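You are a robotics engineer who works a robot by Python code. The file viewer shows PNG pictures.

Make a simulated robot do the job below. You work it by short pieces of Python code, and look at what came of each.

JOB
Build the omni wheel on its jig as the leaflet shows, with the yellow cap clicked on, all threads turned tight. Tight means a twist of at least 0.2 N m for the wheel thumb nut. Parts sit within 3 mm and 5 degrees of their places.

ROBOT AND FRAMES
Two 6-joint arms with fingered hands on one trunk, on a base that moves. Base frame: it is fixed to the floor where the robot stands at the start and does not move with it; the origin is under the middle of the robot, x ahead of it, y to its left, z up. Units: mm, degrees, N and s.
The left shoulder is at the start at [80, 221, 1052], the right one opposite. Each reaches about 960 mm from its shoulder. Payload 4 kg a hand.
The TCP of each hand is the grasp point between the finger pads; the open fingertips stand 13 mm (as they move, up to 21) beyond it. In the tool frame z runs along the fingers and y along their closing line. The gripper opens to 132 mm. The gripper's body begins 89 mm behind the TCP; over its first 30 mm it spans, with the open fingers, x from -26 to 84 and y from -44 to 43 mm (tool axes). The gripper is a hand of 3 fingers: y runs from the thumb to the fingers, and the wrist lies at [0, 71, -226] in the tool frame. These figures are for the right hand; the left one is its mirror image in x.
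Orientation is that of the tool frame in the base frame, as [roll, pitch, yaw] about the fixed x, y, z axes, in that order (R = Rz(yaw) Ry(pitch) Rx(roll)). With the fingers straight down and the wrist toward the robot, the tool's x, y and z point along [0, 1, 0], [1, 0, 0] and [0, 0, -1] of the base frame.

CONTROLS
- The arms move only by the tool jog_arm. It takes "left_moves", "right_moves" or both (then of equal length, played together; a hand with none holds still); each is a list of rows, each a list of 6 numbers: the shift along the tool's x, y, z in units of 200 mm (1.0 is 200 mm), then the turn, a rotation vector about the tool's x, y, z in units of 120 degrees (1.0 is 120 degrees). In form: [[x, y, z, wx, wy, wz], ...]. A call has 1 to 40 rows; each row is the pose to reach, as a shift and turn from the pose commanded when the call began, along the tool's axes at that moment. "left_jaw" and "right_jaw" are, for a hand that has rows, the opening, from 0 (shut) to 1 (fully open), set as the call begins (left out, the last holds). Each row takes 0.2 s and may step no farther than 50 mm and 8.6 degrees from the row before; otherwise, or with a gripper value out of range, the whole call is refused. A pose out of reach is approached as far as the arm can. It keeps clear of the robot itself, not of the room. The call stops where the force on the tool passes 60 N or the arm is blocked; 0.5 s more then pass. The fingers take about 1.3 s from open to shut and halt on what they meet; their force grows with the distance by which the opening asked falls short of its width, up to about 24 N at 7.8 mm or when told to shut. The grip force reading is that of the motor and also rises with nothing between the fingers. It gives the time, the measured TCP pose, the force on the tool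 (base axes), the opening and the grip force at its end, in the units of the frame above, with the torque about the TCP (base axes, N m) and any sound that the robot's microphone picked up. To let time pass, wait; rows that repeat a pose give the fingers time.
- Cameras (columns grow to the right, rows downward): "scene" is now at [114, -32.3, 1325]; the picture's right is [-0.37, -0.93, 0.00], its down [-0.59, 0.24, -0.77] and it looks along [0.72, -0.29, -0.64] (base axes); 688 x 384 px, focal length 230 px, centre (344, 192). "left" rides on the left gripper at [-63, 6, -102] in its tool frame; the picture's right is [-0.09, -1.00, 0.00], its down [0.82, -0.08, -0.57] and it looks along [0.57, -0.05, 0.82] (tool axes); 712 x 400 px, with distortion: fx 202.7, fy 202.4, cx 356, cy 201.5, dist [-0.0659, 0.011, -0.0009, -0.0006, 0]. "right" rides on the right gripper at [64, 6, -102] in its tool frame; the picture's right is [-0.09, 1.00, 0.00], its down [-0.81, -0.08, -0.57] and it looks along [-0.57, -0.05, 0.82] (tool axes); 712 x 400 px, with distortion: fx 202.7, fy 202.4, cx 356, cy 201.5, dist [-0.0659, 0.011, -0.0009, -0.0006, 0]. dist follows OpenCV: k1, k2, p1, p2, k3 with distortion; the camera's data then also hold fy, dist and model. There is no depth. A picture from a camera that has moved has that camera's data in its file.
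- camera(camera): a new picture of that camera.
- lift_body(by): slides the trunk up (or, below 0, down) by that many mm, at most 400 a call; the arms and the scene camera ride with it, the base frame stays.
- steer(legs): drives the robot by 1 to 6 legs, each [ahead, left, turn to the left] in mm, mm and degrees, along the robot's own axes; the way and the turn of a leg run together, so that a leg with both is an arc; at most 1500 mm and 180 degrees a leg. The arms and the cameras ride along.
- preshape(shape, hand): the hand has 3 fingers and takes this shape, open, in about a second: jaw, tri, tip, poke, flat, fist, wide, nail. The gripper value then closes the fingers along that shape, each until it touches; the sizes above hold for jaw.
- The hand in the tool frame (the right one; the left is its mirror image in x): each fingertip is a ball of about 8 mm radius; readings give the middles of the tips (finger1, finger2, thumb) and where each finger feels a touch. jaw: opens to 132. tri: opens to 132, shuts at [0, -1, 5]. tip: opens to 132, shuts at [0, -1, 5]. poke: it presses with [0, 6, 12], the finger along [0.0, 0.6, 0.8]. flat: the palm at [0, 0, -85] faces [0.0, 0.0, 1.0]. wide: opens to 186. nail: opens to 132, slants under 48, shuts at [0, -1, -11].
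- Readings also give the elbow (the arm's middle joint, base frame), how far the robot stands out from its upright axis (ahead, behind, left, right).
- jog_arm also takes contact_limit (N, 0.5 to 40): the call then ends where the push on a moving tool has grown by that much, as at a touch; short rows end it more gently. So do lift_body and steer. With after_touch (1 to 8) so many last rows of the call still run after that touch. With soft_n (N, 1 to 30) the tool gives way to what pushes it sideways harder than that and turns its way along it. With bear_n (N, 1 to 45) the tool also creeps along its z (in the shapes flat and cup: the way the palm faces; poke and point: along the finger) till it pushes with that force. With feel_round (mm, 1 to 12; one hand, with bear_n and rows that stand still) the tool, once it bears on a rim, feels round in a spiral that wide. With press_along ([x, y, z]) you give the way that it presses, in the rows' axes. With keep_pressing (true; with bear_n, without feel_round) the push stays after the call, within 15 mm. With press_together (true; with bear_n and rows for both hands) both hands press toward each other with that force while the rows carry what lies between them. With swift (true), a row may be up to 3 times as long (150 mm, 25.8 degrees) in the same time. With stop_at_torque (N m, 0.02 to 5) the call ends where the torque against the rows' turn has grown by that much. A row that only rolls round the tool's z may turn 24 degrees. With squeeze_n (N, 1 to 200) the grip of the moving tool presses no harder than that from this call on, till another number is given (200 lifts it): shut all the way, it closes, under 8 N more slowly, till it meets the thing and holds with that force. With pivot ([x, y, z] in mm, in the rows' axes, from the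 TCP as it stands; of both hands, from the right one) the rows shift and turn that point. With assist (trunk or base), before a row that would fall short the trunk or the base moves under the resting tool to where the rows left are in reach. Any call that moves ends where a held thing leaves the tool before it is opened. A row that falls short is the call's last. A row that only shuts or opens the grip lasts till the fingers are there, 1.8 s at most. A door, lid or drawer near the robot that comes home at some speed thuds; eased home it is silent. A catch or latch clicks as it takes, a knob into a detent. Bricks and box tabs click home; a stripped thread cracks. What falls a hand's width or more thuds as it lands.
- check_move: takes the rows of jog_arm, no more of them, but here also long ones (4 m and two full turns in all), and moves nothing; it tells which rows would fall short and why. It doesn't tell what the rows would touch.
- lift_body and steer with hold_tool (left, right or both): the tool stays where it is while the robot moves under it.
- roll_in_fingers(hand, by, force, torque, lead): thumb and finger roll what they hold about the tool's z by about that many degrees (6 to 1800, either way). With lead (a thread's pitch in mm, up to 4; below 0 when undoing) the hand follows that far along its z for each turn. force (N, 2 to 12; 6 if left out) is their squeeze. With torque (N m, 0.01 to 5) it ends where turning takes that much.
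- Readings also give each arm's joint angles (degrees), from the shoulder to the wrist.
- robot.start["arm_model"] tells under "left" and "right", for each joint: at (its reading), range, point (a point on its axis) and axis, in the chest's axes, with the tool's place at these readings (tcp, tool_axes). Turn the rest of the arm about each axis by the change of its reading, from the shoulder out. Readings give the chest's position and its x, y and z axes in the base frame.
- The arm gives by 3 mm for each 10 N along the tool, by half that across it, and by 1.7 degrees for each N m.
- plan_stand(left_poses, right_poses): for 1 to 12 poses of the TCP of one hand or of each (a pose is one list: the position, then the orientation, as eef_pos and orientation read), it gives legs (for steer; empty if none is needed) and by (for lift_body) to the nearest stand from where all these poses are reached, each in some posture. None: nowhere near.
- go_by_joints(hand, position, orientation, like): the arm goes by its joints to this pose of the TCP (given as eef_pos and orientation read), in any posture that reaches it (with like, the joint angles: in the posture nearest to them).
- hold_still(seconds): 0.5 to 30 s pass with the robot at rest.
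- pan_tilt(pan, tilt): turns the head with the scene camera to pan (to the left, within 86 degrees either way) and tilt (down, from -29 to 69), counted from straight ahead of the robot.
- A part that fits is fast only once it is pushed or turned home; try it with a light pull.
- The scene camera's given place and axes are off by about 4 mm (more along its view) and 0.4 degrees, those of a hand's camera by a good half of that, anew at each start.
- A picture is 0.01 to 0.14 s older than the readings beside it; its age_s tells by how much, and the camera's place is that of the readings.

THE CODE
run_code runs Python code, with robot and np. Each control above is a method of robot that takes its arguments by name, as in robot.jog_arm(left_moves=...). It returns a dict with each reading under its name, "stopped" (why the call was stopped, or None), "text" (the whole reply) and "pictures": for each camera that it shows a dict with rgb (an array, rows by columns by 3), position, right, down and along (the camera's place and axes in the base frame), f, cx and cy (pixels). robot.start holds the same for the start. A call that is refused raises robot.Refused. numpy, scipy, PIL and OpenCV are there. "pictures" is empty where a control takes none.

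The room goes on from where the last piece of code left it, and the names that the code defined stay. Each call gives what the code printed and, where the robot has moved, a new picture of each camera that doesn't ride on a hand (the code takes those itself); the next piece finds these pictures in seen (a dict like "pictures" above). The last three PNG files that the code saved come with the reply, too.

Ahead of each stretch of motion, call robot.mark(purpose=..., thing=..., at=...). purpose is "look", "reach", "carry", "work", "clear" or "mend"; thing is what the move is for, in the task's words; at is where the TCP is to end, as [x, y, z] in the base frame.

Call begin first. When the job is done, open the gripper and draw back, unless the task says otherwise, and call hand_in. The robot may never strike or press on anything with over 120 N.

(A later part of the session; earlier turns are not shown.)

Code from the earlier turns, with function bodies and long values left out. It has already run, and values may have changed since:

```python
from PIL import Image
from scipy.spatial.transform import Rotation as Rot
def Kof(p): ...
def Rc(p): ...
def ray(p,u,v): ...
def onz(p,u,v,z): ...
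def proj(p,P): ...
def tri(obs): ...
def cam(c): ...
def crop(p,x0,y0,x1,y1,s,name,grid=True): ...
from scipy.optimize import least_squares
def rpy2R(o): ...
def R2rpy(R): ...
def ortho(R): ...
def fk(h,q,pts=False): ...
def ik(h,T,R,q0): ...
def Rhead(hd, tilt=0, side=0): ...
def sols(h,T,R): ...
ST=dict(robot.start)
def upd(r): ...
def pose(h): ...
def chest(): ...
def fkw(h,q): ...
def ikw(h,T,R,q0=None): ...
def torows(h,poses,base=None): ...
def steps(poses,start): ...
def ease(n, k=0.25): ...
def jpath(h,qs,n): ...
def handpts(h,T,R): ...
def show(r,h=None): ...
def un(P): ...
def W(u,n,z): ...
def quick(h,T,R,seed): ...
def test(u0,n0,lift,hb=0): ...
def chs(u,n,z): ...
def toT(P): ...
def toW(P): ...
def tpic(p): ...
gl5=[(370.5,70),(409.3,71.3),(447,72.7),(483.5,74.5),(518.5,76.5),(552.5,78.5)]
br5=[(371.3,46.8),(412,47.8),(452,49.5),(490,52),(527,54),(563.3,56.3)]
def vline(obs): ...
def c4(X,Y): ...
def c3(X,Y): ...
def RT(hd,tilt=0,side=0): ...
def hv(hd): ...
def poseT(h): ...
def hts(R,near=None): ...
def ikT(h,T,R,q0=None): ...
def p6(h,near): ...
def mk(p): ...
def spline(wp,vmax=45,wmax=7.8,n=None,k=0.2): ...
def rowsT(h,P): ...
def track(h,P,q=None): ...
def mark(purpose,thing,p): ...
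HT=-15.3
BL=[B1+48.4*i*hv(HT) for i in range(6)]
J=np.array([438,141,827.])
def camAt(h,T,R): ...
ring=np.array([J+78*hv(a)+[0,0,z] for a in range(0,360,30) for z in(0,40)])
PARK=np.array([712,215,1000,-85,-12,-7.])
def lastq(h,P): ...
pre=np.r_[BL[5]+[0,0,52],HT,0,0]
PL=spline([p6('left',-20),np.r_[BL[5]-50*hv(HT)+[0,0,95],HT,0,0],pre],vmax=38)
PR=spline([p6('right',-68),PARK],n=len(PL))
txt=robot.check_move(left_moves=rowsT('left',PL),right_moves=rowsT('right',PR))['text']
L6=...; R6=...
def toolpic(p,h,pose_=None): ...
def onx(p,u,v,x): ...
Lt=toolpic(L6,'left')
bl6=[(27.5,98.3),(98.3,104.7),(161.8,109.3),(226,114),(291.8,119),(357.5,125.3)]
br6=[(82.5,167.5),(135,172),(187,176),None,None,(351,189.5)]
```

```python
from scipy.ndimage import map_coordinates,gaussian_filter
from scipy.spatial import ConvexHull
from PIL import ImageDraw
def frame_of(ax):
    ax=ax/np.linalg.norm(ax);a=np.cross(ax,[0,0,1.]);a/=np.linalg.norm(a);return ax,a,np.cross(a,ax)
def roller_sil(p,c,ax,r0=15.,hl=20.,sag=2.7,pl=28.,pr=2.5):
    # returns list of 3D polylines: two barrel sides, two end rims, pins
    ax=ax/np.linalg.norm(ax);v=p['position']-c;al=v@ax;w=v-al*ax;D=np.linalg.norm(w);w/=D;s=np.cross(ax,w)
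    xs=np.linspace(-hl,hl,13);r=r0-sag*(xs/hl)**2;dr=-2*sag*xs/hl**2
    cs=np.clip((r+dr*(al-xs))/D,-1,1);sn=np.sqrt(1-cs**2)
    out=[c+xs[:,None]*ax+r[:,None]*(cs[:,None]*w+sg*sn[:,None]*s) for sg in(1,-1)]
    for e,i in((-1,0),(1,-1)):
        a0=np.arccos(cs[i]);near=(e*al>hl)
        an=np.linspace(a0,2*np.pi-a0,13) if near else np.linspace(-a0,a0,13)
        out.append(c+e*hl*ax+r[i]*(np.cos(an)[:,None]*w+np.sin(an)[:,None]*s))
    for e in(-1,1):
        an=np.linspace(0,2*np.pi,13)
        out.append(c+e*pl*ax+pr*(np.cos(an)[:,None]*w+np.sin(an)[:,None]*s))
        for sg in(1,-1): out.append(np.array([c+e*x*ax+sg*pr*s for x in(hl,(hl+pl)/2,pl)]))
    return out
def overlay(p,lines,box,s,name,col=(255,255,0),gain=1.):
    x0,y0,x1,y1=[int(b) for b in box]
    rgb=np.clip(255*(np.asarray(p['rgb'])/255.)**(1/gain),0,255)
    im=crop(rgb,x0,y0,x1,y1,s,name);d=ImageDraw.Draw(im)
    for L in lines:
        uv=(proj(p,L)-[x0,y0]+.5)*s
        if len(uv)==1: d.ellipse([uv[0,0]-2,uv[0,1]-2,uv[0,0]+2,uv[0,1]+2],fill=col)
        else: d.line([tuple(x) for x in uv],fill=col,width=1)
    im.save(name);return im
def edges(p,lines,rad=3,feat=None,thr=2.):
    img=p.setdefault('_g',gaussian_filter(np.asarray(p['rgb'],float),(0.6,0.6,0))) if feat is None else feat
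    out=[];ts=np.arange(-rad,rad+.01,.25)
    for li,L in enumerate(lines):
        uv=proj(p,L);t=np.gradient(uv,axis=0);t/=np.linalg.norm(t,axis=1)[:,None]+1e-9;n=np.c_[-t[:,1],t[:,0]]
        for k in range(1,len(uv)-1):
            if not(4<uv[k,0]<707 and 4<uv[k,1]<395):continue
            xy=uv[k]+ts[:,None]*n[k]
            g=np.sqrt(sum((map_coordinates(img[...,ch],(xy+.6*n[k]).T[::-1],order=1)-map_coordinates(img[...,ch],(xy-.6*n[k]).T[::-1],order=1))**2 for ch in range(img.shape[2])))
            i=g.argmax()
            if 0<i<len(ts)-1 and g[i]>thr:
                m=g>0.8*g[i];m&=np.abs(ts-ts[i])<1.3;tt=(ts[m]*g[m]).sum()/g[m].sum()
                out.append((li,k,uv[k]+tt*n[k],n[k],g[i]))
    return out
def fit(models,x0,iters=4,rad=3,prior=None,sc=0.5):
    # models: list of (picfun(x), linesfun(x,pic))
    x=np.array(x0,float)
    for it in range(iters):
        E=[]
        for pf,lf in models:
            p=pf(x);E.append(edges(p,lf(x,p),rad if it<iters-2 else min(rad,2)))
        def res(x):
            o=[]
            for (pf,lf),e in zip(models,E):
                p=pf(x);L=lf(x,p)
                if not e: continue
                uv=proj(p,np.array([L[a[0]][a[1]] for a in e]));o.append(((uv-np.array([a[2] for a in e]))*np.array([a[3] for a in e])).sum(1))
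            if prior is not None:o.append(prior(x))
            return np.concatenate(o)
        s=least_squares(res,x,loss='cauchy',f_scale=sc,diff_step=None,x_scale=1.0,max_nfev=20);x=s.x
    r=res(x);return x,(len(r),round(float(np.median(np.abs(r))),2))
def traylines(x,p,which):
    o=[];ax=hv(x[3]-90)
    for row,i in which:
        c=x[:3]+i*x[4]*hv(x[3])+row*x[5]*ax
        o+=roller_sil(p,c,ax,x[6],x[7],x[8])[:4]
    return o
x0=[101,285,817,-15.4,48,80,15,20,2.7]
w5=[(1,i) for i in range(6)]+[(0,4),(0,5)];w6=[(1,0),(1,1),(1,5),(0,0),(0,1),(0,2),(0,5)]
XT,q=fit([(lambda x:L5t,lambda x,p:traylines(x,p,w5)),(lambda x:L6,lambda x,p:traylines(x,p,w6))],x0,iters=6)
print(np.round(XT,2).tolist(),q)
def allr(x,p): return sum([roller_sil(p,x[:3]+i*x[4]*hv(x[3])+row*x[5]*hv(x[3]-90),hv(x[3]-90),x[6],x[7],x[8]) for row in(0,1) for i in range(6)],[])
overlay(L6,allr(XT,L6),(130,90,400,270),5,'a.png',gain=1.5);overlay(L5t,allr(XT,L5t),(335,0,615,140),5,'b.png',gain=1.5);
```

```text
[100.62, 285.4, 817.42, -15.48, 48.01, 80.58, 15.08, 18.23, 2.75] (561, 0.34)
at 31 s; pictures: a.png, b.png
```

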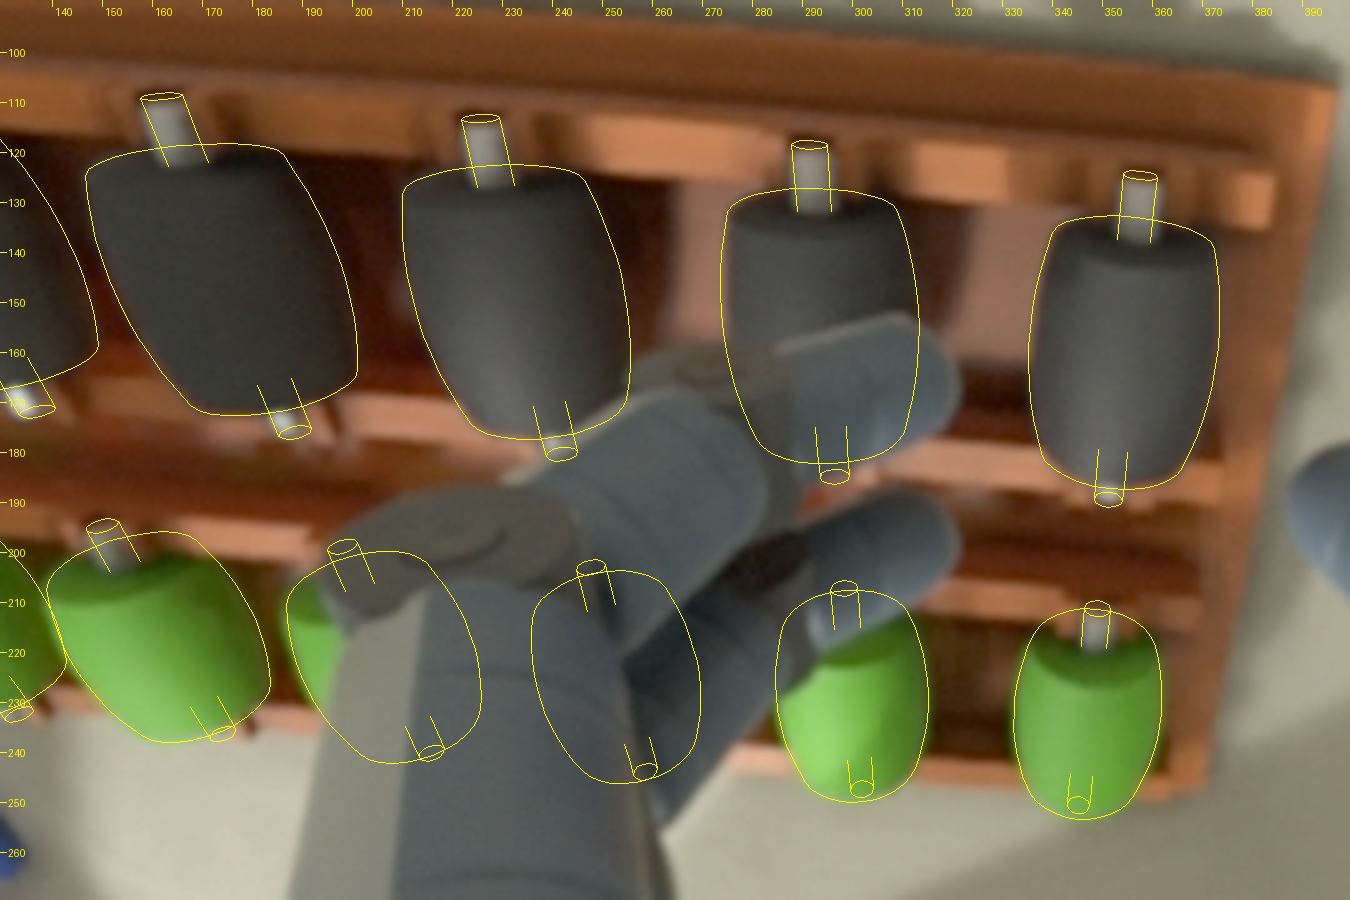

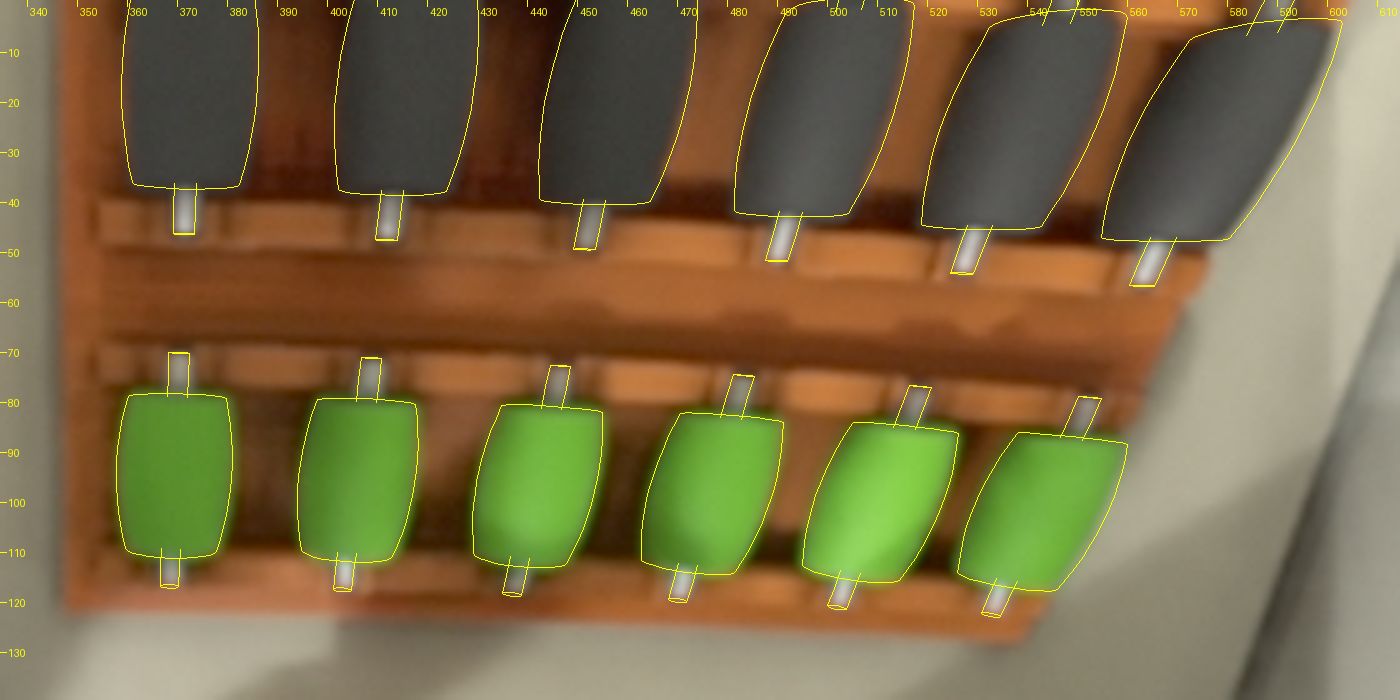

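```python
HT=XT[3]
BL=[XT[:3]+48*i*hv(HT) for i in range(6)];GR=[b+80.5*hv(HT-90) for b in BL]
def jog(h,P,jaw=None,**kw):
    a={h+'_moves':rowsT(h,P) if not(isinstance(P,list) and len(P) and isinstance(P[0],list)) else P}
    if jaw is not None:a[h+'_jaw']=float(jaw)/132
    r=upd(robot.jog_arm(**a,**kw));return r
STILL=[[0.,0,0,0,0,0]]
g=np.r_[BL[5]+[0,0,11.8]-0.4*hv(HT),HT,0,0]
mark('reach','black roller',g)
p=p6('left',HT)
P=spline([p,g+[0,0,22,0,0,0],g],vmax=8)
r=jog('left',P,jaw=32,contact_limit=4);show(r,'left');print(p6('left',HT),g,ST['left_fingertips'])
L7=tpic(cam('left'));overlay(L7,allr(XT,L7),(230,90,480,260),5,'a.png',gain=1.5);
```

```text
t 33.8 stopped stopped in row 7 (left hand): the force on the tool changed by as much as was asked; the commanded pose now lies on the row's line, as far along as the tool got
left [1095.3, -113.6, 832.4] [-179.9, 0.5, -130.9] F [2.7, -0.7, 1.2] M [0.06, 0.03, -0.01] w 31.8 g 0.0 q [6.0, 24.4, 0.0, 41.9, 26.5, -30.6, 140.0]
   >> ['left_touch: [[-10.0, 35.8, 1.9], [10.1, 36.7, 1.6], -]', "left joints allow a turn about the tool's z of: [40.0, -10.0]", "stopped in row 7 (left hand): the force on the tool changed by as much as was asked; the commanded pose now lies on the row's line, as far along as the tool got"]
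[165.8 517.9 832.4 -15.2   0.1   0.5] [164.5 516.3 829.2 -15.5   0.    0. ] [[-11.8, 22.0, 4.8], [12.3, 23.4, 4.5], [-0.1, -25.4, 4.6]]
at 34 s; pictures: scene, a.png
```

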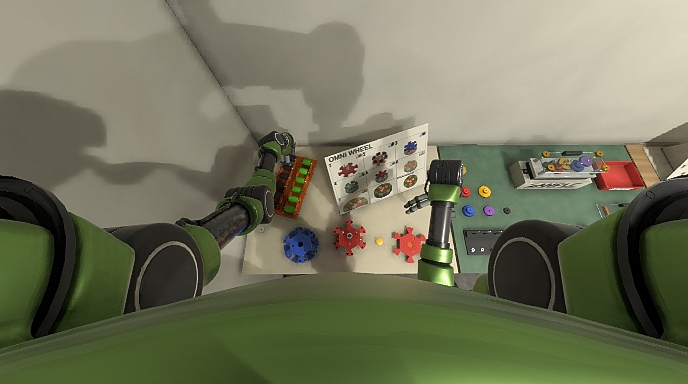

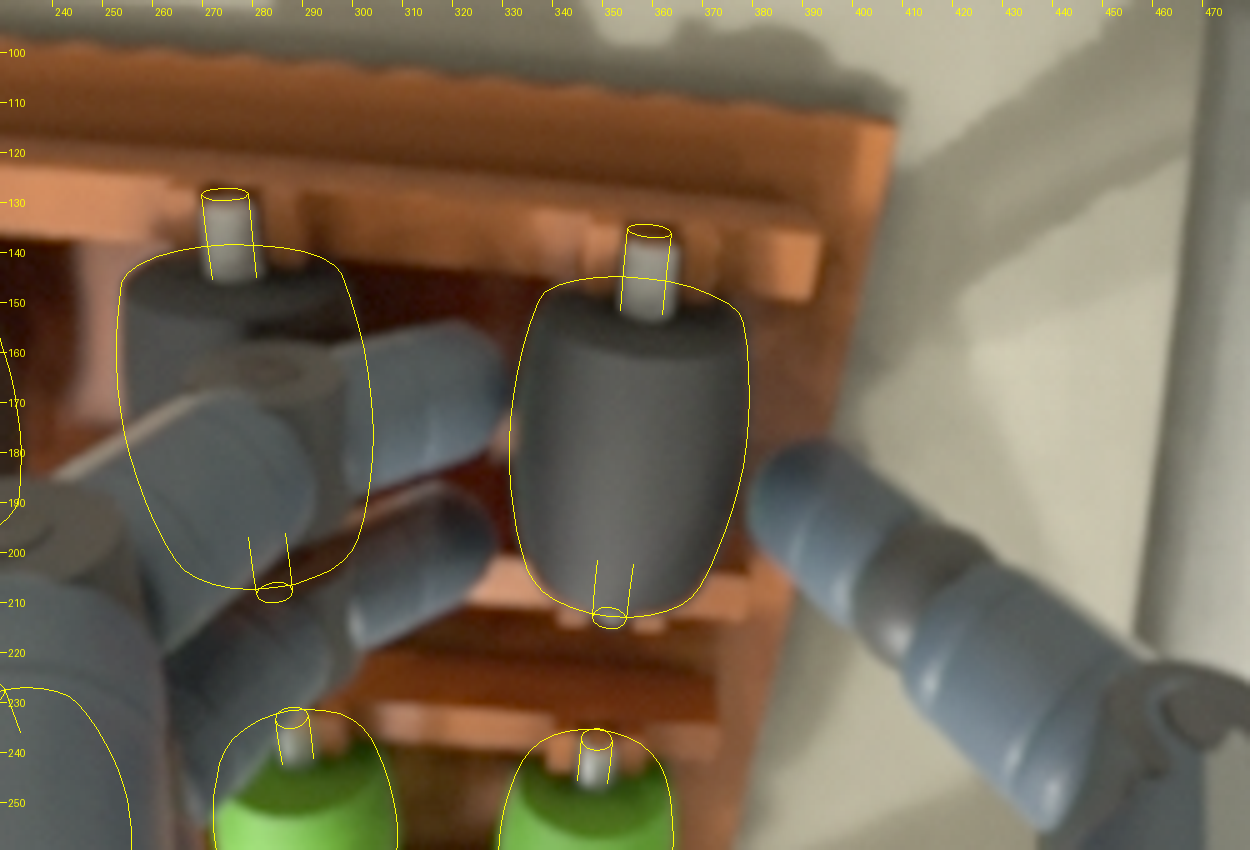

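```python
def sphere_sil(p,c,r,a0=0,a1=360,n=25):
    c=np.array(c,float);v=c-p['position'];D=np.linalg.norm(v);v/=D
    e1=p['right']-v*(p['right']@v);e1/=np.linalg.norm(e1);e2=np.cross(v,e1)
    an=np.radians(np.linspace(a0,a1,n));return c-v*r*r/D+r*np.sqrt(1-(r/D)**2)*(np.cos(an)[:,None]*e1+np.sin(an)[:,None]*e2)
RCL=ortho(np.array([[-0.092,-0.996,0.0],[0.814,-0.076,-0.575],[0.573,-0.052,0.818]]).T)
def nomtool(p,h='left',x=np.zeros(6)):
    q=dict(p);q.pop('_g',None) if False else None
    M=np.diag([1,1,1.]) if h=='left' else np.diag([-1,1,1.])
    Rn=RCL if h=='left' else ortho(np.array([[-0.092,0.996,0.0],[-0.814,-0.076,-0.575],[-0.573,-0.052,0.818]]).T)
    q['position']=M@np.array([-63.5,6,-101.7])+x[:3];q['right'],q['down'],q['along']=(Rot.from_rotvec(np.radians(x[3:6])).as_matrix()@Rn).T;return q
tips5=[[-12,74,5],[12,74,5],[0,-75,4]];tips6=[[-12,29,5.3],[12,29,5.3],[0,-30,3.8]];tips7=[[-12,22.3,4.8],[12,23,4.6],[0,-25.2,4.3]]
ims=[]
for p,tp in((L4t,tips5),(L6,tips6),(L7,tips7)):
    q=nomtool(p);uv=proj(q,tp)
    for j in(0,2):
        c=uv[j]+([3,15] if j==0 else [0,5])
        ims.append(overlay(q,[sphere_sil(q,t,8) for t in tp],(c[0]-25,c[1]-32,c[0]-25+50,c[1]-32+64),7,'t.png',gain=1.5))
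M=Image.new('RGB',(350*3+10,448*2+5))
for i,im in enumerate(ims):M.paste(im,((i//2)*353,(i%2)*450))
M.save('a.png')
import os;os.remove('t.png')
```

```text
at 34 s; pictures: a.png
```

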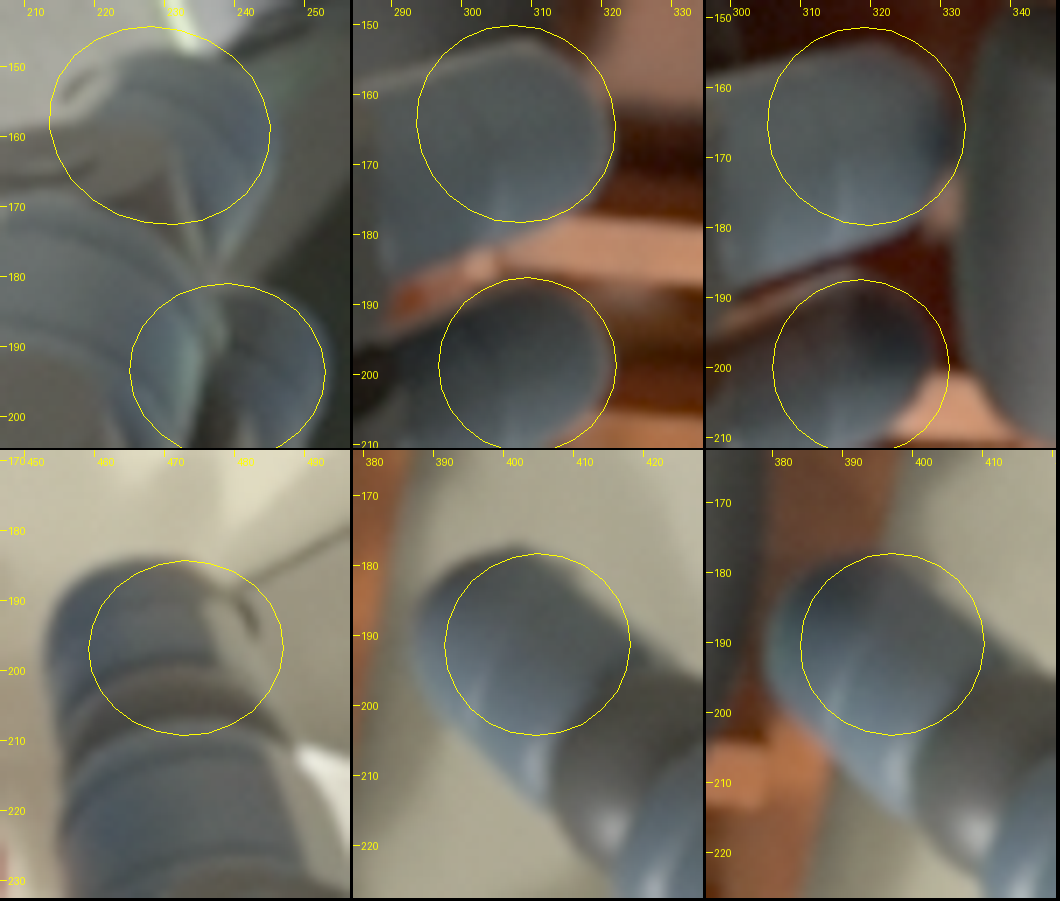

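```python
r=jog('left',STILL,jaw=0,squeeze_n=10);show(r,'left');print(p6('left',HT),ST['left_fingertips'])
L8=tpic(cam('left'));overlay(L8,allr(XT,L8),(230,90,480,260),5,'a.png',gain=1.5);
```

```text
t 34.8 stopped None
left [1093.1, -111.8, 831.3] [-179.8, 0.5, -130.9] F [0.1, 0.4, -0.6] M [0.02, -0.05, 0.0] w 22.2 g 10.1 q [6.0, 24.2, 0.0, 42.1, 26.6, -30.6, 140.0]
   >> ['left_mean force: [0.67, -0.25, 1.07]', 'left_touch: [[-10.4, 12.9, 5.3], [10.5, 12.0, 5.4], [-0.6, -15.2, 5.2]]', 'right_mean force: [0.05, -0.07, 0.15]', "left joints allow a turn about the tool's z of: [40.0, -10.0]"]
[165.1 515.2 831.3 -15.2   0.2   0.5] [[-11.6, 19.3, 5.0], [12.3, 17.9, 6.4], [-0.3, -20.4, 3.9]]
at 35 s; pictures: scene, a.png
```

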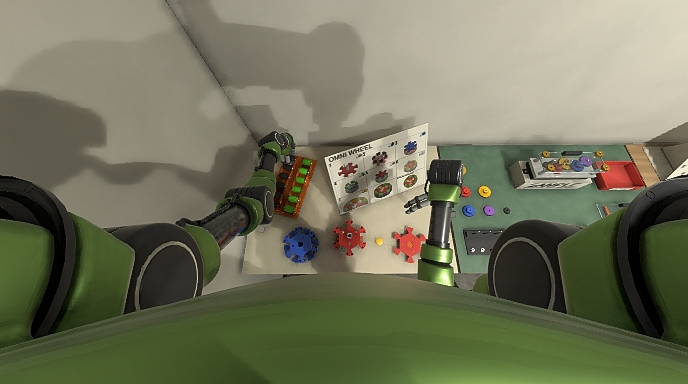

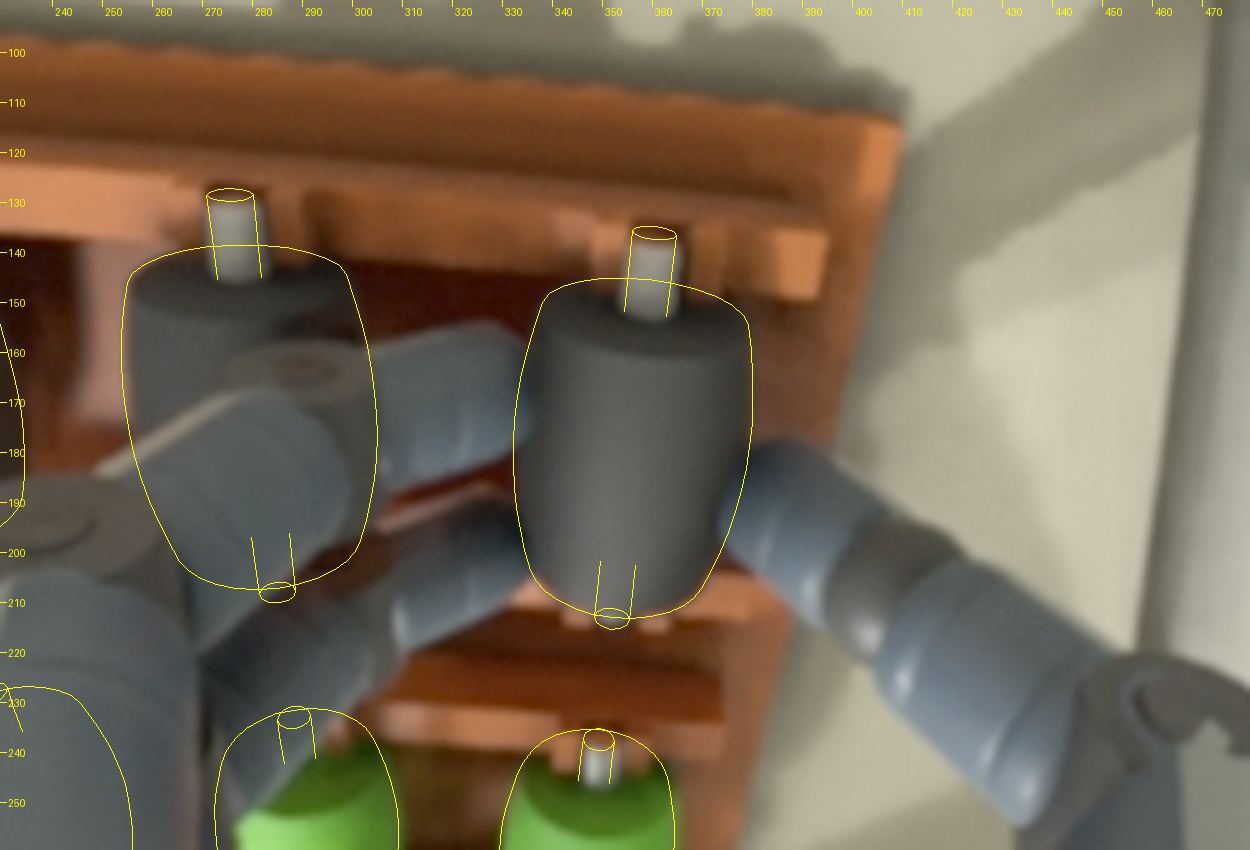

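```python
print(L7['position'],L8['position'])
def hand_spheres(h,w=23):
    s=1 if h=='right' else -1;k=(w-42)/2;S=[]
    def seg(a,b,ra,rb,n):
        for t in np.linspace(0,1,n):S.append(np.r_[np.array(a)*(1-t)+np.array(b)*t,ra*(1-t)+rb*t])
    for x in(-12,12):
        tip=[x,29+k,5.3];dip=[x,42.6+k*.8,-12.5];pip=[x,49.4+k*.35,-44]
        seg(tip,dip,8,9.5,5);seg(dip,pip,9.5,10.5,6);seg(pip,[x,32,-92],11,12,5)
    tip=[0,-29.5+-k,4];ip=[0,-37-k*.85,-11];mp=[0,-48.7-k*.4,-41]
    seg(tip,ip,9,10,4);seg(ip,mp,10,11.5,6);seg(mp,[0,-32,-92],12,13,5)
    S+=[[0,5,-130,50],[0,30,-160,48],[0,52,-190,48],[0,71,-226,66],[s*66,6,-104,22],[s*45,10,-130,15]]
    return np.array(S,float)
LBL=np.array([400.5,248,800.]);LU=np.array([392.5,152,0]);LV=np.array([-51.5,136.5,263.])
OBS={'blue':(np.array([235,112.]),77,831.),'red':(np.array([691,115.]),77,822.),'cap':(np.array([565,129.]),16,810.)}
def cyl_d(P,c,r,top):
    dr=np.linalg.norm(P[:,:2]-c,axis=1)-r;dz=P[:,2]-top
    return np.where((dr>0)&(dz>0),np.hypot(dr,dz),np.maximum(dr,dz))
def clear(h,P,w=23,held=0,jig=True):
    S=hand_spheres(h,w);out={}
    if held:S=np.r_[S,[[x,0,11,15] for x in(-13,0,13)]] if held==1 else np.r_[S,held]
    for i,p in enumerate(np.atleast_2d(P)):
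        T,R=mk(p);X=T+S[:,:3]@R.T;r=S[:,3];d={}
        a=np.clip((X-LBL)@LU/(LU@LU),0,1);b=np.clip((X-LBL)@LV/(LV@LV),0,1)
        d['leaf']=np.linalg.norm(X-LBL-a[:,None]*LU-b[:,None]*LV,axis=1)-r
        d['wall']=np.minimum(X[:,0]+10,604-X[:,1])-r
        for k,o in OBS.items():d[k]=cyl_d(X,*o)-r
        if jig:
            d['hub']=cyl_d(X,J[:2],11.5,J[2]+51)-r
            d['stud']=np.min([cyl_d(X,(J+29.5*hv(a))[:2],3,J[2]+54) for a in(180,60,-60)],0)-r
        for k,v in d.items():
            if k not in out or v.min()<out[k][0]:out[k]=(round(float(v.min()),1),i)
    return out
def plate_lines(c,ang,ri=44.,gw=21.,ro=74.,rs=61.,sw=3.5,sl=29.,slots=True,n=7):
    o=[];c=np.asarray(c,float)
    for k in range(6):
        a=ang+60*k;e=hv(a);t=hv(a-90)
        def seg(p,q,n=n): o.append(np.array([c+(p[0]+(q[0]-p[0])*s)*e+(p[1]+(q[1]-p[1])*s)*t for s in np.linspace(0,1,n)]))
        seg((ri,-gw),(ri,gw),9);rr=np.sqrt(ro*ro-gw*gw)
        for sg in(1,-1):
            if slots:
                seg((ri,sg*gw),(rs-sw,sg*gw),5);seg((rs-sw,sg*gw),(rs-sw,sg*sl),4);seg((rs-sw,sg*sl),(rs+sw,sg*sl),4);seg((rs+sw,sg*sl),(rs+sw,sg*gw),4);seg((rs+sw,sg*gw),(rr,sg*gw),3)
            else: seg((ri,sg*gw),(rr,sg*gw),9)
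        d=np.degrees(np.arcsin(gw/ro));o.append(np.array([c+ro*hv(b) for b in np.linspace(a+d,a+60-d,8)]))
    return o
def circ(c,r,n=25): return np.array([np.asarray(c,float)+r*hv(a) for a in np.linspace(0,360,n)])
def jiglines(x,p,dz=(0,0,0)):
    c=x[:3]+dz
    return plate_lines(c,x[3],*x[4:10])+[circ(c+[0,0,x[10]],x[11])]
x0=np.array([439,141,830,30,44,21,74,61,3.5,29,46,11,0,0,0.])
XJ,q=fit([(lambda x:R4t,lambda x,p:jiglines(x,p,x[12:15])),(lambda x:R6,lambda x,p:jiglines(x,p))],x0,iters=7,prior=lambda x:x[12:15]*[.3,.3,.6])
print(np.round(XJ,2).tolist(),q)
overlay(R4t,jiglines(XJ,R4t,XJ[12:15]),(375,5,525,140),7,'a.png');overlay(R6,jiglines(XJ,R6),(455,10,575,145),7,'b.png');
```

```text
[103.4 528.1 933. ] [103.  527.4 933.1]
[441.98, 140.85, 837.58, 30.16, 43.67, 19.54, 71.47, 59.68, 3.35, 27.49, 40.6, 6.76, 0.74, -0.5, -6.48] (336, 0.34)
at 35 s; pictures: a.png, b.png
```

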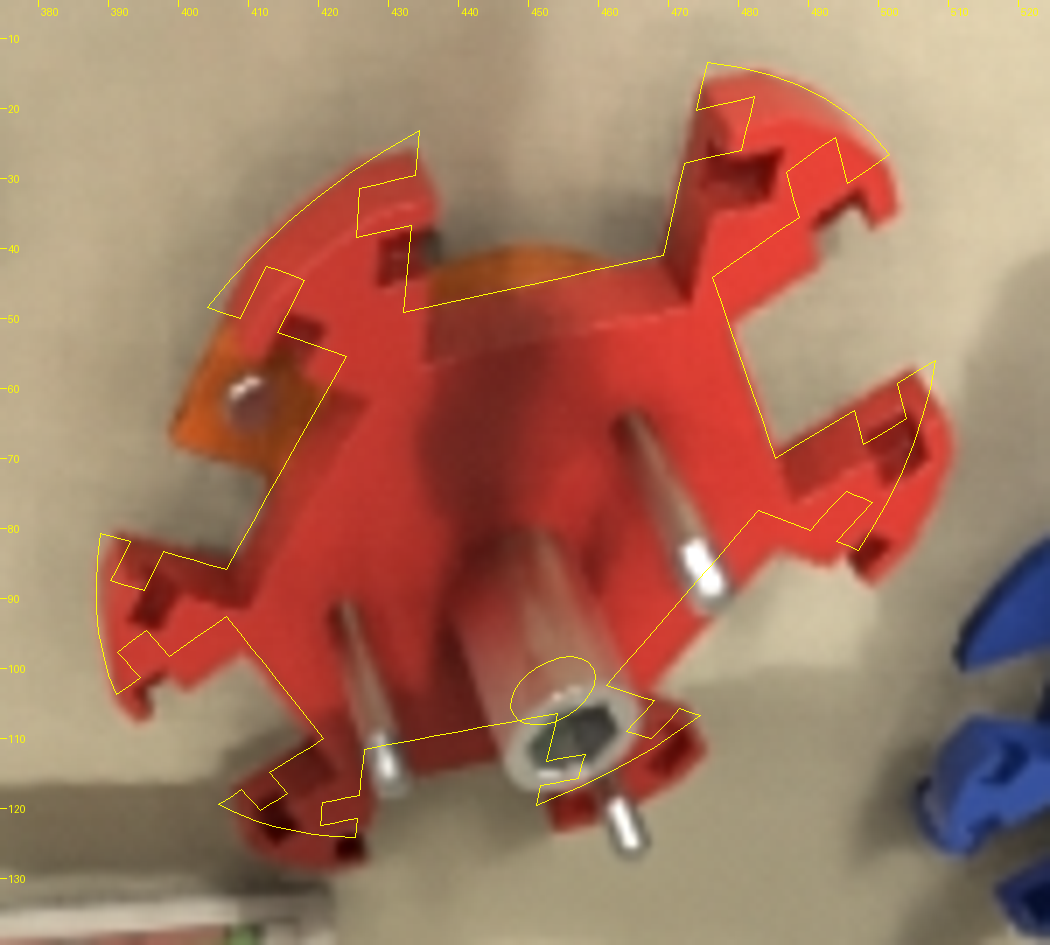

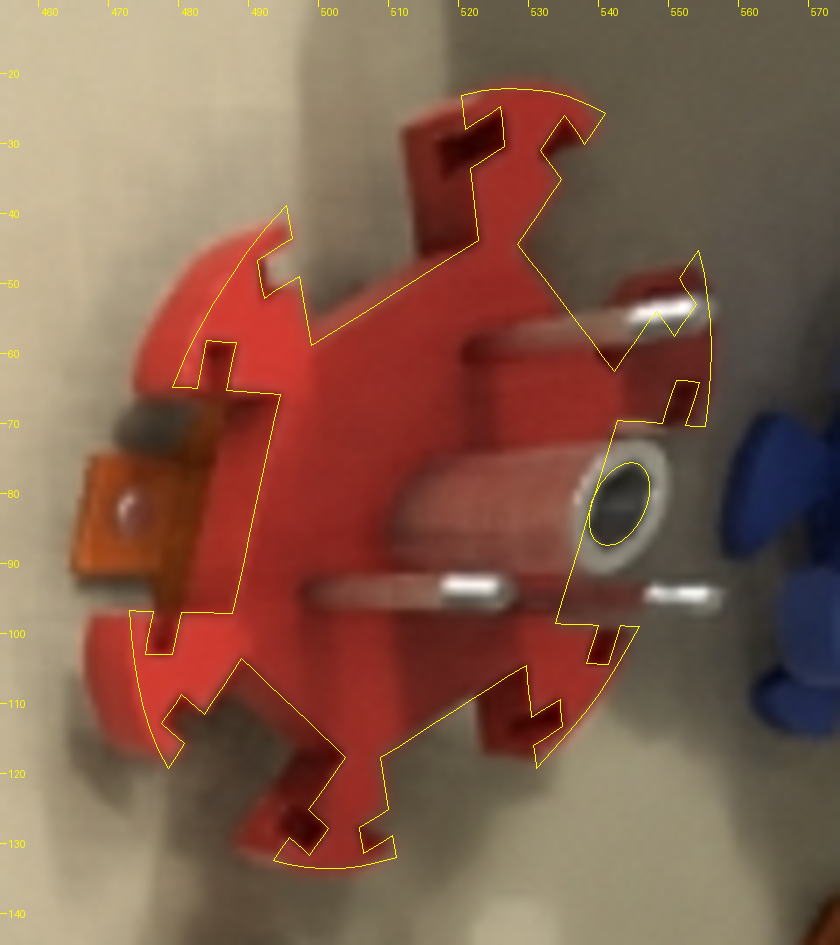

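```python
def P_(x,a,r,t): return x[:3]+r*hv(a+x[3]-30)+t*hv(a+x[3]-120)
def res(x):
    ri,gw,ro,rs,sw,sl,hh=x[4:11];d=x[12:15];o=[]
    for (a,r,t),XY in [((-150,ri,-gw),(487,415)),((-150,ri,gw),(792,350)),((150,ri,-gw),(836,373)),((150,ri,gw),(903,573)),((90,ri,-gw),(890,627)),((-90,ri,gw),(418,462)),((-90,ri,-gw),(288,696)),((-30,ri,gw),(277,748)),
       ((-150,rs+sw,-sl),(434,272)),((-150,rs-sw,-sl),(432,326)),((-150,rs+sw,sl),(896,170)),((-150,rs-sw,sl),(884,227)),((150,rs+sw,-sl),(982,213)),((150,rs-sw,-sl),(927,255)),((150,rs+sw,sl),(1062,526)),((150,rs-sw,sl),(1012,555))]:
        o.append(proj(R4t,P_(x,a,r,t)+d)[0]-c4(*XY))
    o.append(proj(R4t,x[:3]+d+[0,0,hh])[0]-[456,109.7]);o.append(proj(R6,x[:3]+[0,0,hh])[0]-[543,81.8])
    A=plate_lines(XJ[:3],*XJ[3:10]);B=plate_lines(x[:3],*x[3:10])
    o.append((proj(R6,np.array([l[0] for l in A]))-proj(R6,np.array([l[0] for l in B]))).ravel()*.5)
    o.append(d*[.3,.3,1]);o.append([x[11]-10.5])
    return np.concatenate(o)
s=least_squares(res,XJ);print(np.round(s.x,2).tolist(),np.abs(s.fun).max())
XJ2,q=fit([(lambda x:R4t,lambda x,p:jiglines(x,p,x[12:15])),(lambda x:R6,lambda x,p:jiglines(x,p))],s.x,iters=4,rad=1.5,prior=lambda x:x[12:15]*[.3,.3,1])
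print(np.round(XJ2,2).tolist(),q)
overlay(R4t,jiglines(XJ2,R4t,XJ2[12:15]),(375,5,525,140),7,'a.png');overlay(R6,jiglines(XJ2,R6),(455,10,575,145),7,'b.png');
```

```text
[441.98, 140.9, 837.65, 30.17, 43.38, 19.58, 71.48, 59.73, 3.32, 27.73, 40.48, 10.5, -3.18, 1.63, 0.35] 0.9544526173673298
[444.1, 141.14, 839.48, 30.07, 42.8, 19.7, 71.67, 59.04, 3.36, 27.48, 40.46, 10.91, -3.0, 0.09, 1.38] (395, 0.14)
at 35 s; pictures: a.png, b.png
```

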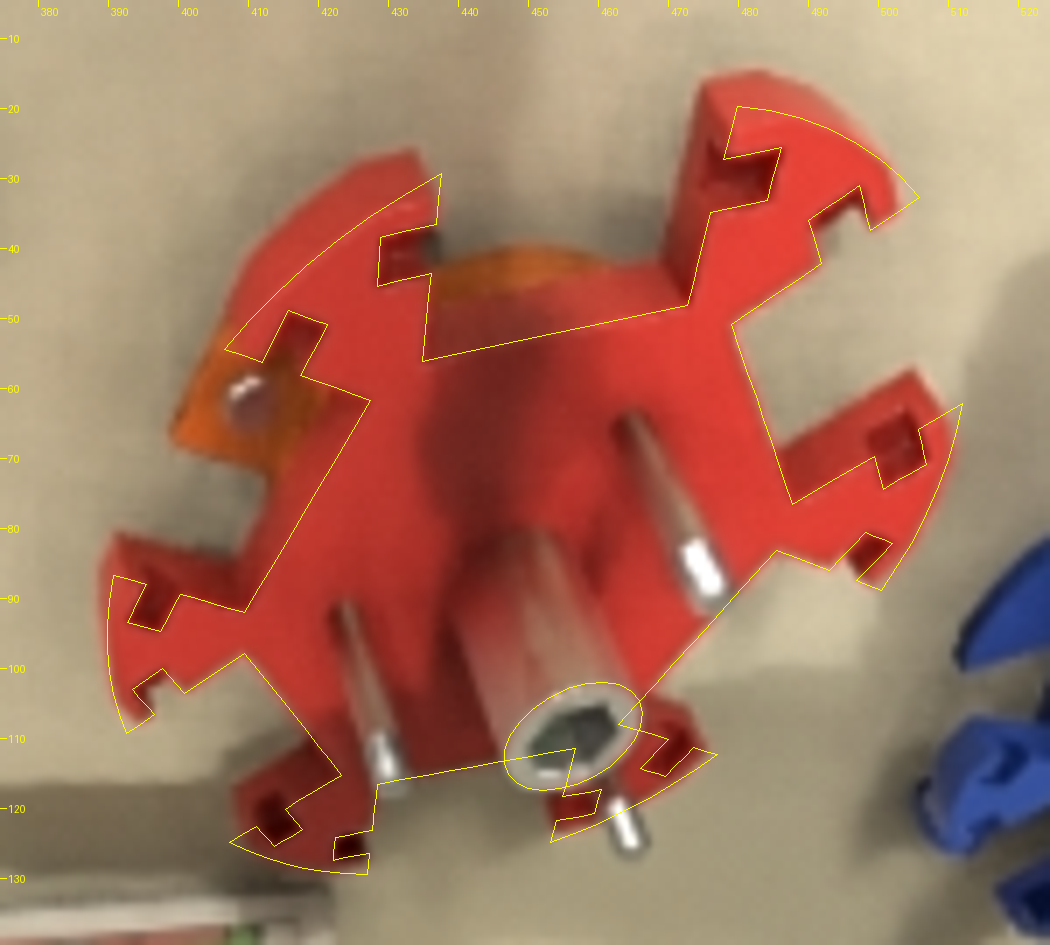

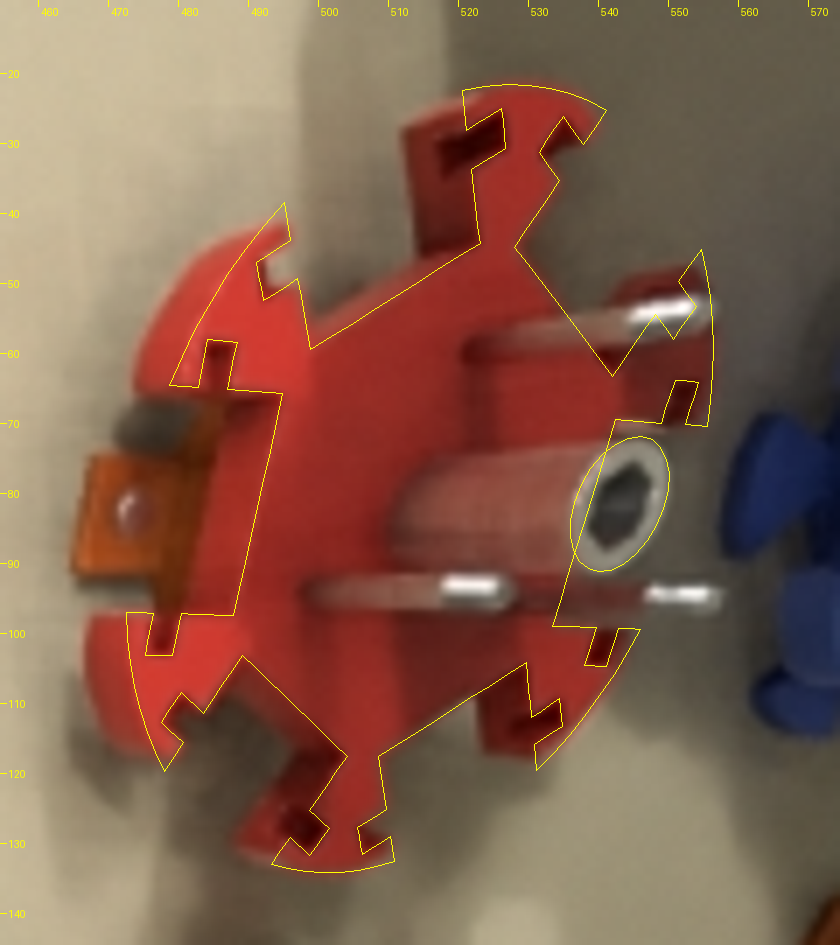

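```python
CAM0={'left':np.array([-63.5,6,-101.7]),'right':np.array([63.5,6,-101.7])}
RC0={'left':RCL,'right':ortho(np.array([[-0.092,0.996,0.0],[-0.814,-0.076,-0.575],[-0.573,-0.052,0.818]]).T)}
DC={'left':np.array([-1.5,-1.3,-2.2,0,0,0]),'right':np.zeros(6)}
def toolfrom(p,h):
    R=Rc(p)@RC0[h].T;return p['position']-R@CAM0[h],R
def cal(p,h,d=None):
    d=DC[h] if d is None else d;T,R=toolfrom(p,h);q=dict(p)
    q['position']=p['position']+R@d[:3];q['right'],q['down'],q['along']=(R@Rot.from_rotvec(np.radians(d[3:6])).as_matrix()@RC0[h]).T;return q
def prep(p): p['_g']=gaussian_filter(np.asarray(p['rgb'],float),(0.6,0.6,0));return p
for p in(L5t,L6,L7,L8):
    prep(p);T,R=toolfrom(p,'left');print(T,hts(R))
print('cmd',pre,g)
for p in(R5t,R6):
    T,R=toolfrom(p,'right');print(T,hts(R))
print(PARK)
def inhand(p,x0=(0,-0.5,11.5,0,0),h='left'):
    q=nomtool(p,h,DC[h])
    def lf(x,q):
        ax=np.array([1,np.tan(np.radians(x[3])),np.tan(np.radians(x[4]))]);L=roller_sil(q,x[:3],ax,15.05,18.1,2.75,27.0)
        return L
    x,qq=fit([(lambda x:q,lf)],x0,iters=5,rad=3,prior=lambda x:np.r_[(x[:3]-x0[:3])*.15,x[3:]*.15]);return x,qq,q,lf(x,q)
x,qq,q,L=inhand(L8);print(x,qq);overlay(q,L,(310,125,410,225),8,'a.png',gain=1.6)
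J=np.array([439.5,141,836.]);ZS=833   # J: plate top centre
def clear(h,P,w=23,held=0,jig=True):
    S=hand_spheres(h,w);out={}
    if np.ndim(held):S=np.r_[S,held]
    elif held:S=np.r_[S,[[x,0,11,15] for x in(-13,0,13)]]
    for i,p in enumerate(np.atleast_2d(P)):
        T,R=mk(p);X=T+S[:,:3]@R.T;r=S[:,3];d={}
        a=np.clip((X-LBL)@LU/(LU@LU),0,1);b=np.clip((X-LBL)@LV/(LV@LV),0,1)
        d['leaf']=np.linalg.norm(X-LBL-a[:,None]*LU-b[:,None]*LV,axis=1)-r
        d['wall']=np.minimum(X[:,0]+10,604-X[:,1])-r
        for k,o in OBS.items():d[k]=cyl_d(X,*o)-r
        if jig:
            d['hub']=cyl_d(X,J[:2],11,J[2]+41)-r
            d['stud']=np.min([cyl_d(X,(J+29.5*hv(a))[:2],3,J[2]+45) for a in(180,60,-60)],0)-r
        for k,v in d.items():
            if k not in out or v.min()<out[k][0]:out[k]=(round(float(v.min()),1),i)
    return {k:v for k,v in out.items() if v[0]<60}
def tcp_for(c,hd,tl,off,side=0): return np.r_[c-RT(hd,tl,side)@off[:3],hd,tl,side]
OFF=x[:3]
for sd,hd,tls in((90,-90,(10,15,20,25)),(-90,-90,(-20,-25,-30,-35))):
  for tl in tls:
    c=J+60*hv(sd);c[2]=ZS;pp=tcp_for(c,hd,tl,OFF);print(sd,tl,clear('left',pp,23),clear('left',pp,32),ikT('left',*mk(pp),[-45,0,0,80,25,-80,120]))
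```

```text
[ 200.   240.3 1009.2] [-20.1   0.1  -0.4]
[162.4 519.1 867.9] [-15.2  -0.2  -0.2]
[165.5 517.5 830.8] [-15.3   0.1   0.4]
[165.2 517.  831. ] [-15.2   0.1   0.4]
cmd [165.  518.8 866.5 -15.3   0.    0. ] [164.5 516.3 829.2 -15.5   0.    0. ]
[ 570.8  272.8 1011.2] [-68.3   0.2  29.8]
[ 712.8  214.  1001.4] [-85.2 -12.2  -7. ]
[ 712.  215. 1000.  -85.  -12.   -7.]
[-0.2 -1.  13.7  1.7 -2.2] (60, 0.33)
90 10 {'blue': (26.5, 0), 'hub': (9.1, 0), 'stud': (1.9, 0)} {'blue': (23.3, 0), 'hub': (6.8, 0), 'stud': (1.3, 0)} (array([-21. , -24.5,   0. ,  96.3,  53.7, -62.4,  88.8]), np.float64(3.778869398306682e-13))
90 15 {'blue': (23.2, 0), 'hub': (14.0, 0), 'stud': (4.0, 0)} {'blue': (19.8, 0), 'hub': (11.8, 0), 'stud': (3.0, 0)} (array([-15.5, -24.7,   0. ,  94.4,  59.6, -66.1,  81.3]), np.float64(5.982871105070063e-12))
90 20 {'blue': (19.6, 0), 'hub': (18.8, 0), 'stud': (7.2, 0)} {'blue': (16.7, 0), 'hub': (16.1, 0), 'stud': (5.6, 0)} (array([-10. , -24.3,   0. ,  91.9,  64.6, -70.7,  74.7]), np.float64(1.8090655637213578e-13))
90 25 {'blue': (15.7, 0), 'hub': (23.1, 0), 'stud': (10.5, 0)} {'blue': (12.8, 0), 'hub': (20.4, 0), 'stud': (8.5, 0)} (array([ -4.7, -23.6,   0. ,  88.8,  68.7, -75.8,  69. ]), np.float64(2.9811367873479214e-13))
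-90 -20 {'cap': (29.6, 0), 'hub': (16.4, 0), 'stud': (-2.6, 0)} {'cap': (26.0, 0), 'hub': (13.3, 0), 'stud': (-5.6, 0)} (array([-60.4,  -0.7,   0. ,  80.4,  11. , -62.6, 146.9]), np.float64(3.0818678708888466e-13))
-90 -25 {'red': (56.6, 0), 'cap': (27.0, 0), 'hub': (19.7, 0), 'stud': (0.7, 0)} {'red': (54.9, 0), 'cap': (23.7, 0), 'hub': (16.6, 0), 'stud': (-2.4, 0)} (array([-62. ,   2.4,   0. ,  76.5,   7.7, -65.8, 149.7]), np.float64(5.148747158831115e-13))
-90 -30 {'red': (51.3, 0), 'cap': (24.1, 0), 'hub': (23.0, 0), 'stud': (4.1, 0)} {'red': (49.5, 0), 'cap': (20.9, 0), 'hub': (20.0, 0), 'stud': (1.1, 0)} (array([-63.4,   5.7,   0. ,  71.8,   4.8, -68.7, 152.1]), np.float64(1.937702920314976e-12))
-90 -35 {'red': (46.5, 0), 'cap': (21.0, 0), 'hub': (26.5, 0), 'stud': (7.7, 0)} {'red': (44.7, 0), 'cap': (17.8, 0), 'hub': (23.7, 0), 'stud': (4.8, 0)} (array([-64.7,   9.3,   0. ,  66.2,   2.3, -71. , 154.1]), np.float64(1.866377516393062e-11))
at 35 s; pictures: a.png
```

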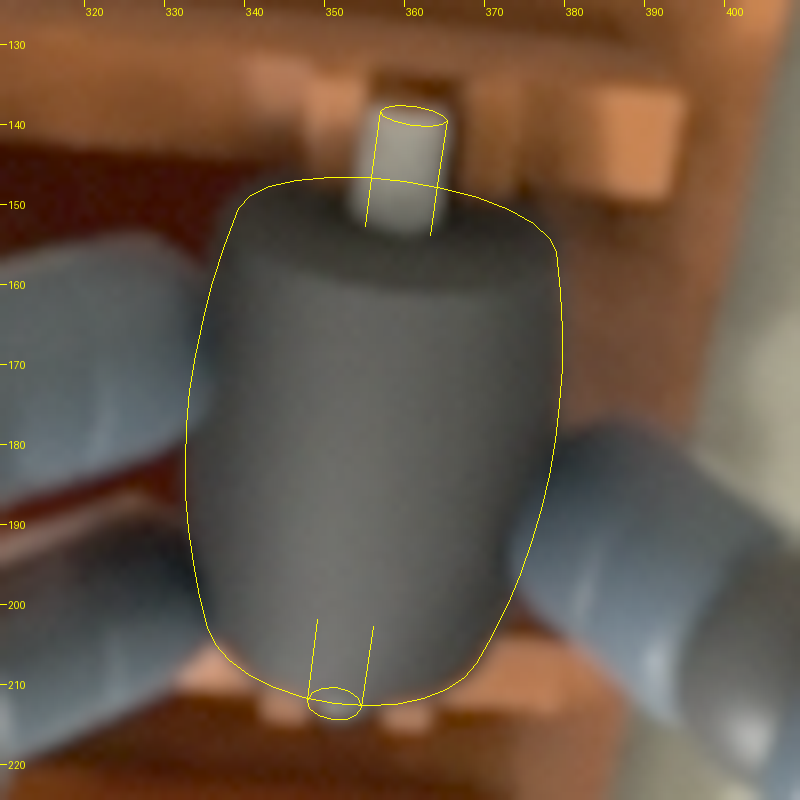

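```python
PICS=[]
def look(h='left'):
    p=prep(tpic(cam(h)));p['hand']=h;p['t']=ST['time_s'];PICS.append(p);return p
def cur(p,near):
    T,R=toolfrom(p,p.get('hand','left'));return np.r_[T,hts(R,near)]
def rowsfrom(p0,P):
    T0,R0=mk(p0);return [[float(v) for v in np.r_[R0.T@(p[:3]-T0)/200,np.degrees(Rot.from_matrix(R0.T@RT(*p[3:6])).as_rotvec())/120]] for p in P]
def up(p,dz): return np.array(p,float)+[0,0,dz,0,0,0]
p0=cur(L8,HT)
c=J+60*hv(90);c[2]=853;hov=tcp_for(c,-90,18,OFF)
P=spline([p0,up(p0,32),[185,440,895,-22,3,0],[290,190,905,-70,13,0],up(hov,22)+[-12,0,0,2,0,0],hov],vmax=40,wmax=7)
print(len(P),clear('left',P,held=1),lastq('left',P));print(P)
rows=rowsfrom(p0,P);txt=robot.check_move(left_moves=rows)['text'];print(txt)
```

```text
16 {'wall': (31.8, 0), 'blue': (35.0, 15), 'hub': (21.2, 15), 'stud': (9.0, 15)} (array([-12.2, -25.9,   0. ,  97.5,  61.7, -70.2,  80.3]), np.float64(0.0))
[[165.2 517.  844.1 -15.2   0.1   0.4]
 [165.8 514.3 869.7 -15.4   0.2   0.4]
 [174.1 480.4 886.9 -18.1   1.5   0.2]
 [184.1 443.1 894.7 -21.7   2.9   0. ]
 [195.5 405.5 897.6 -26.4   4.3   0. ]
 [207.3 368.  899.9 -32.2   5.6   0. ]
 [219.8 330.6 901.6 -38.6   6.8   0. ]
 [232.9 295.  903.  -45.4   8.1   0. ]
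 [246.6 262.4 903.9 -52.2   9.3   0. ]
 [261.4 232.5 904.6 -59.   10.6   0. ]
 [278.  205.5 904.9 -65.7  12.    0. ]
 [297.6 181.8 904.7 -72.4  13.6   0. ]
 [321.8 160.5 901.4 -79.   15.7   0. ]
 [350.3 143.4 893.4 -85.6  17.7   0. ]
 [369.1 140.8 877.8 -89.2  18.    0. ]
 [374.3 140.8 865.7 -90.   18.    0. ]]
every row is in reach
left fingertips at the last pose, as now bent (base frame): [[682.0, -127.0, 856.0], [660.0, -117.0, 856.0], [655.0, -155.0, 870.0]]
at 35 s; pictures: scene
```

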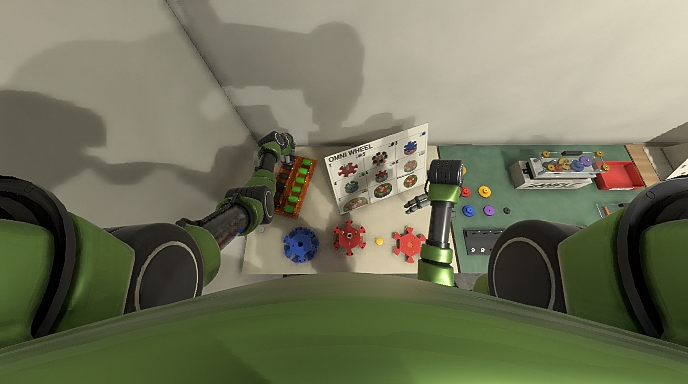

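```python
mark('carry','black roller',hov)
r=jog('left',rows);show(r,'left');print(ST['left_fingertips'],ST['chest position'])
L9=look();R9=look('right');print(cur(L9,-90),hov)
crop(L9,0,0,712,400,2,'l.png');crop(R9,440,0,712,200,5,'r.png')
```

```text
t 38.6 stopped None
left [663.2, -136.8, 868.3] [-161.8, 0.0, 154.2] F [-0.4, 0.3, 0.0] M [-0.05, 0.02, -0.01] w 22.2 g 9.9 q [-11.7, -26.4, 0.0, 98.0, 61.8, -70.8, 79.7]
   >> ['left_touch: [[-9.6, 12.3, 6.4], [10.4, 13.2, 5.8], [0.0, -14.1, 4.7]]', "left joints allow a turn about the tool's z of: [280.0, -50.0]"]
[[-11.6, 19.3, 5.0], [11.9, 18.6, 5.3], [-0.3, -20.2, 4.1]] [412.0, -67.0, 1555.9]
[373.6 138.8 866.7 -90.1  18.2   0.1] [374.3 140.8 865.7 -90.   18.    0. ]
at 39 s; pictures: scene, l.png, r.png
```

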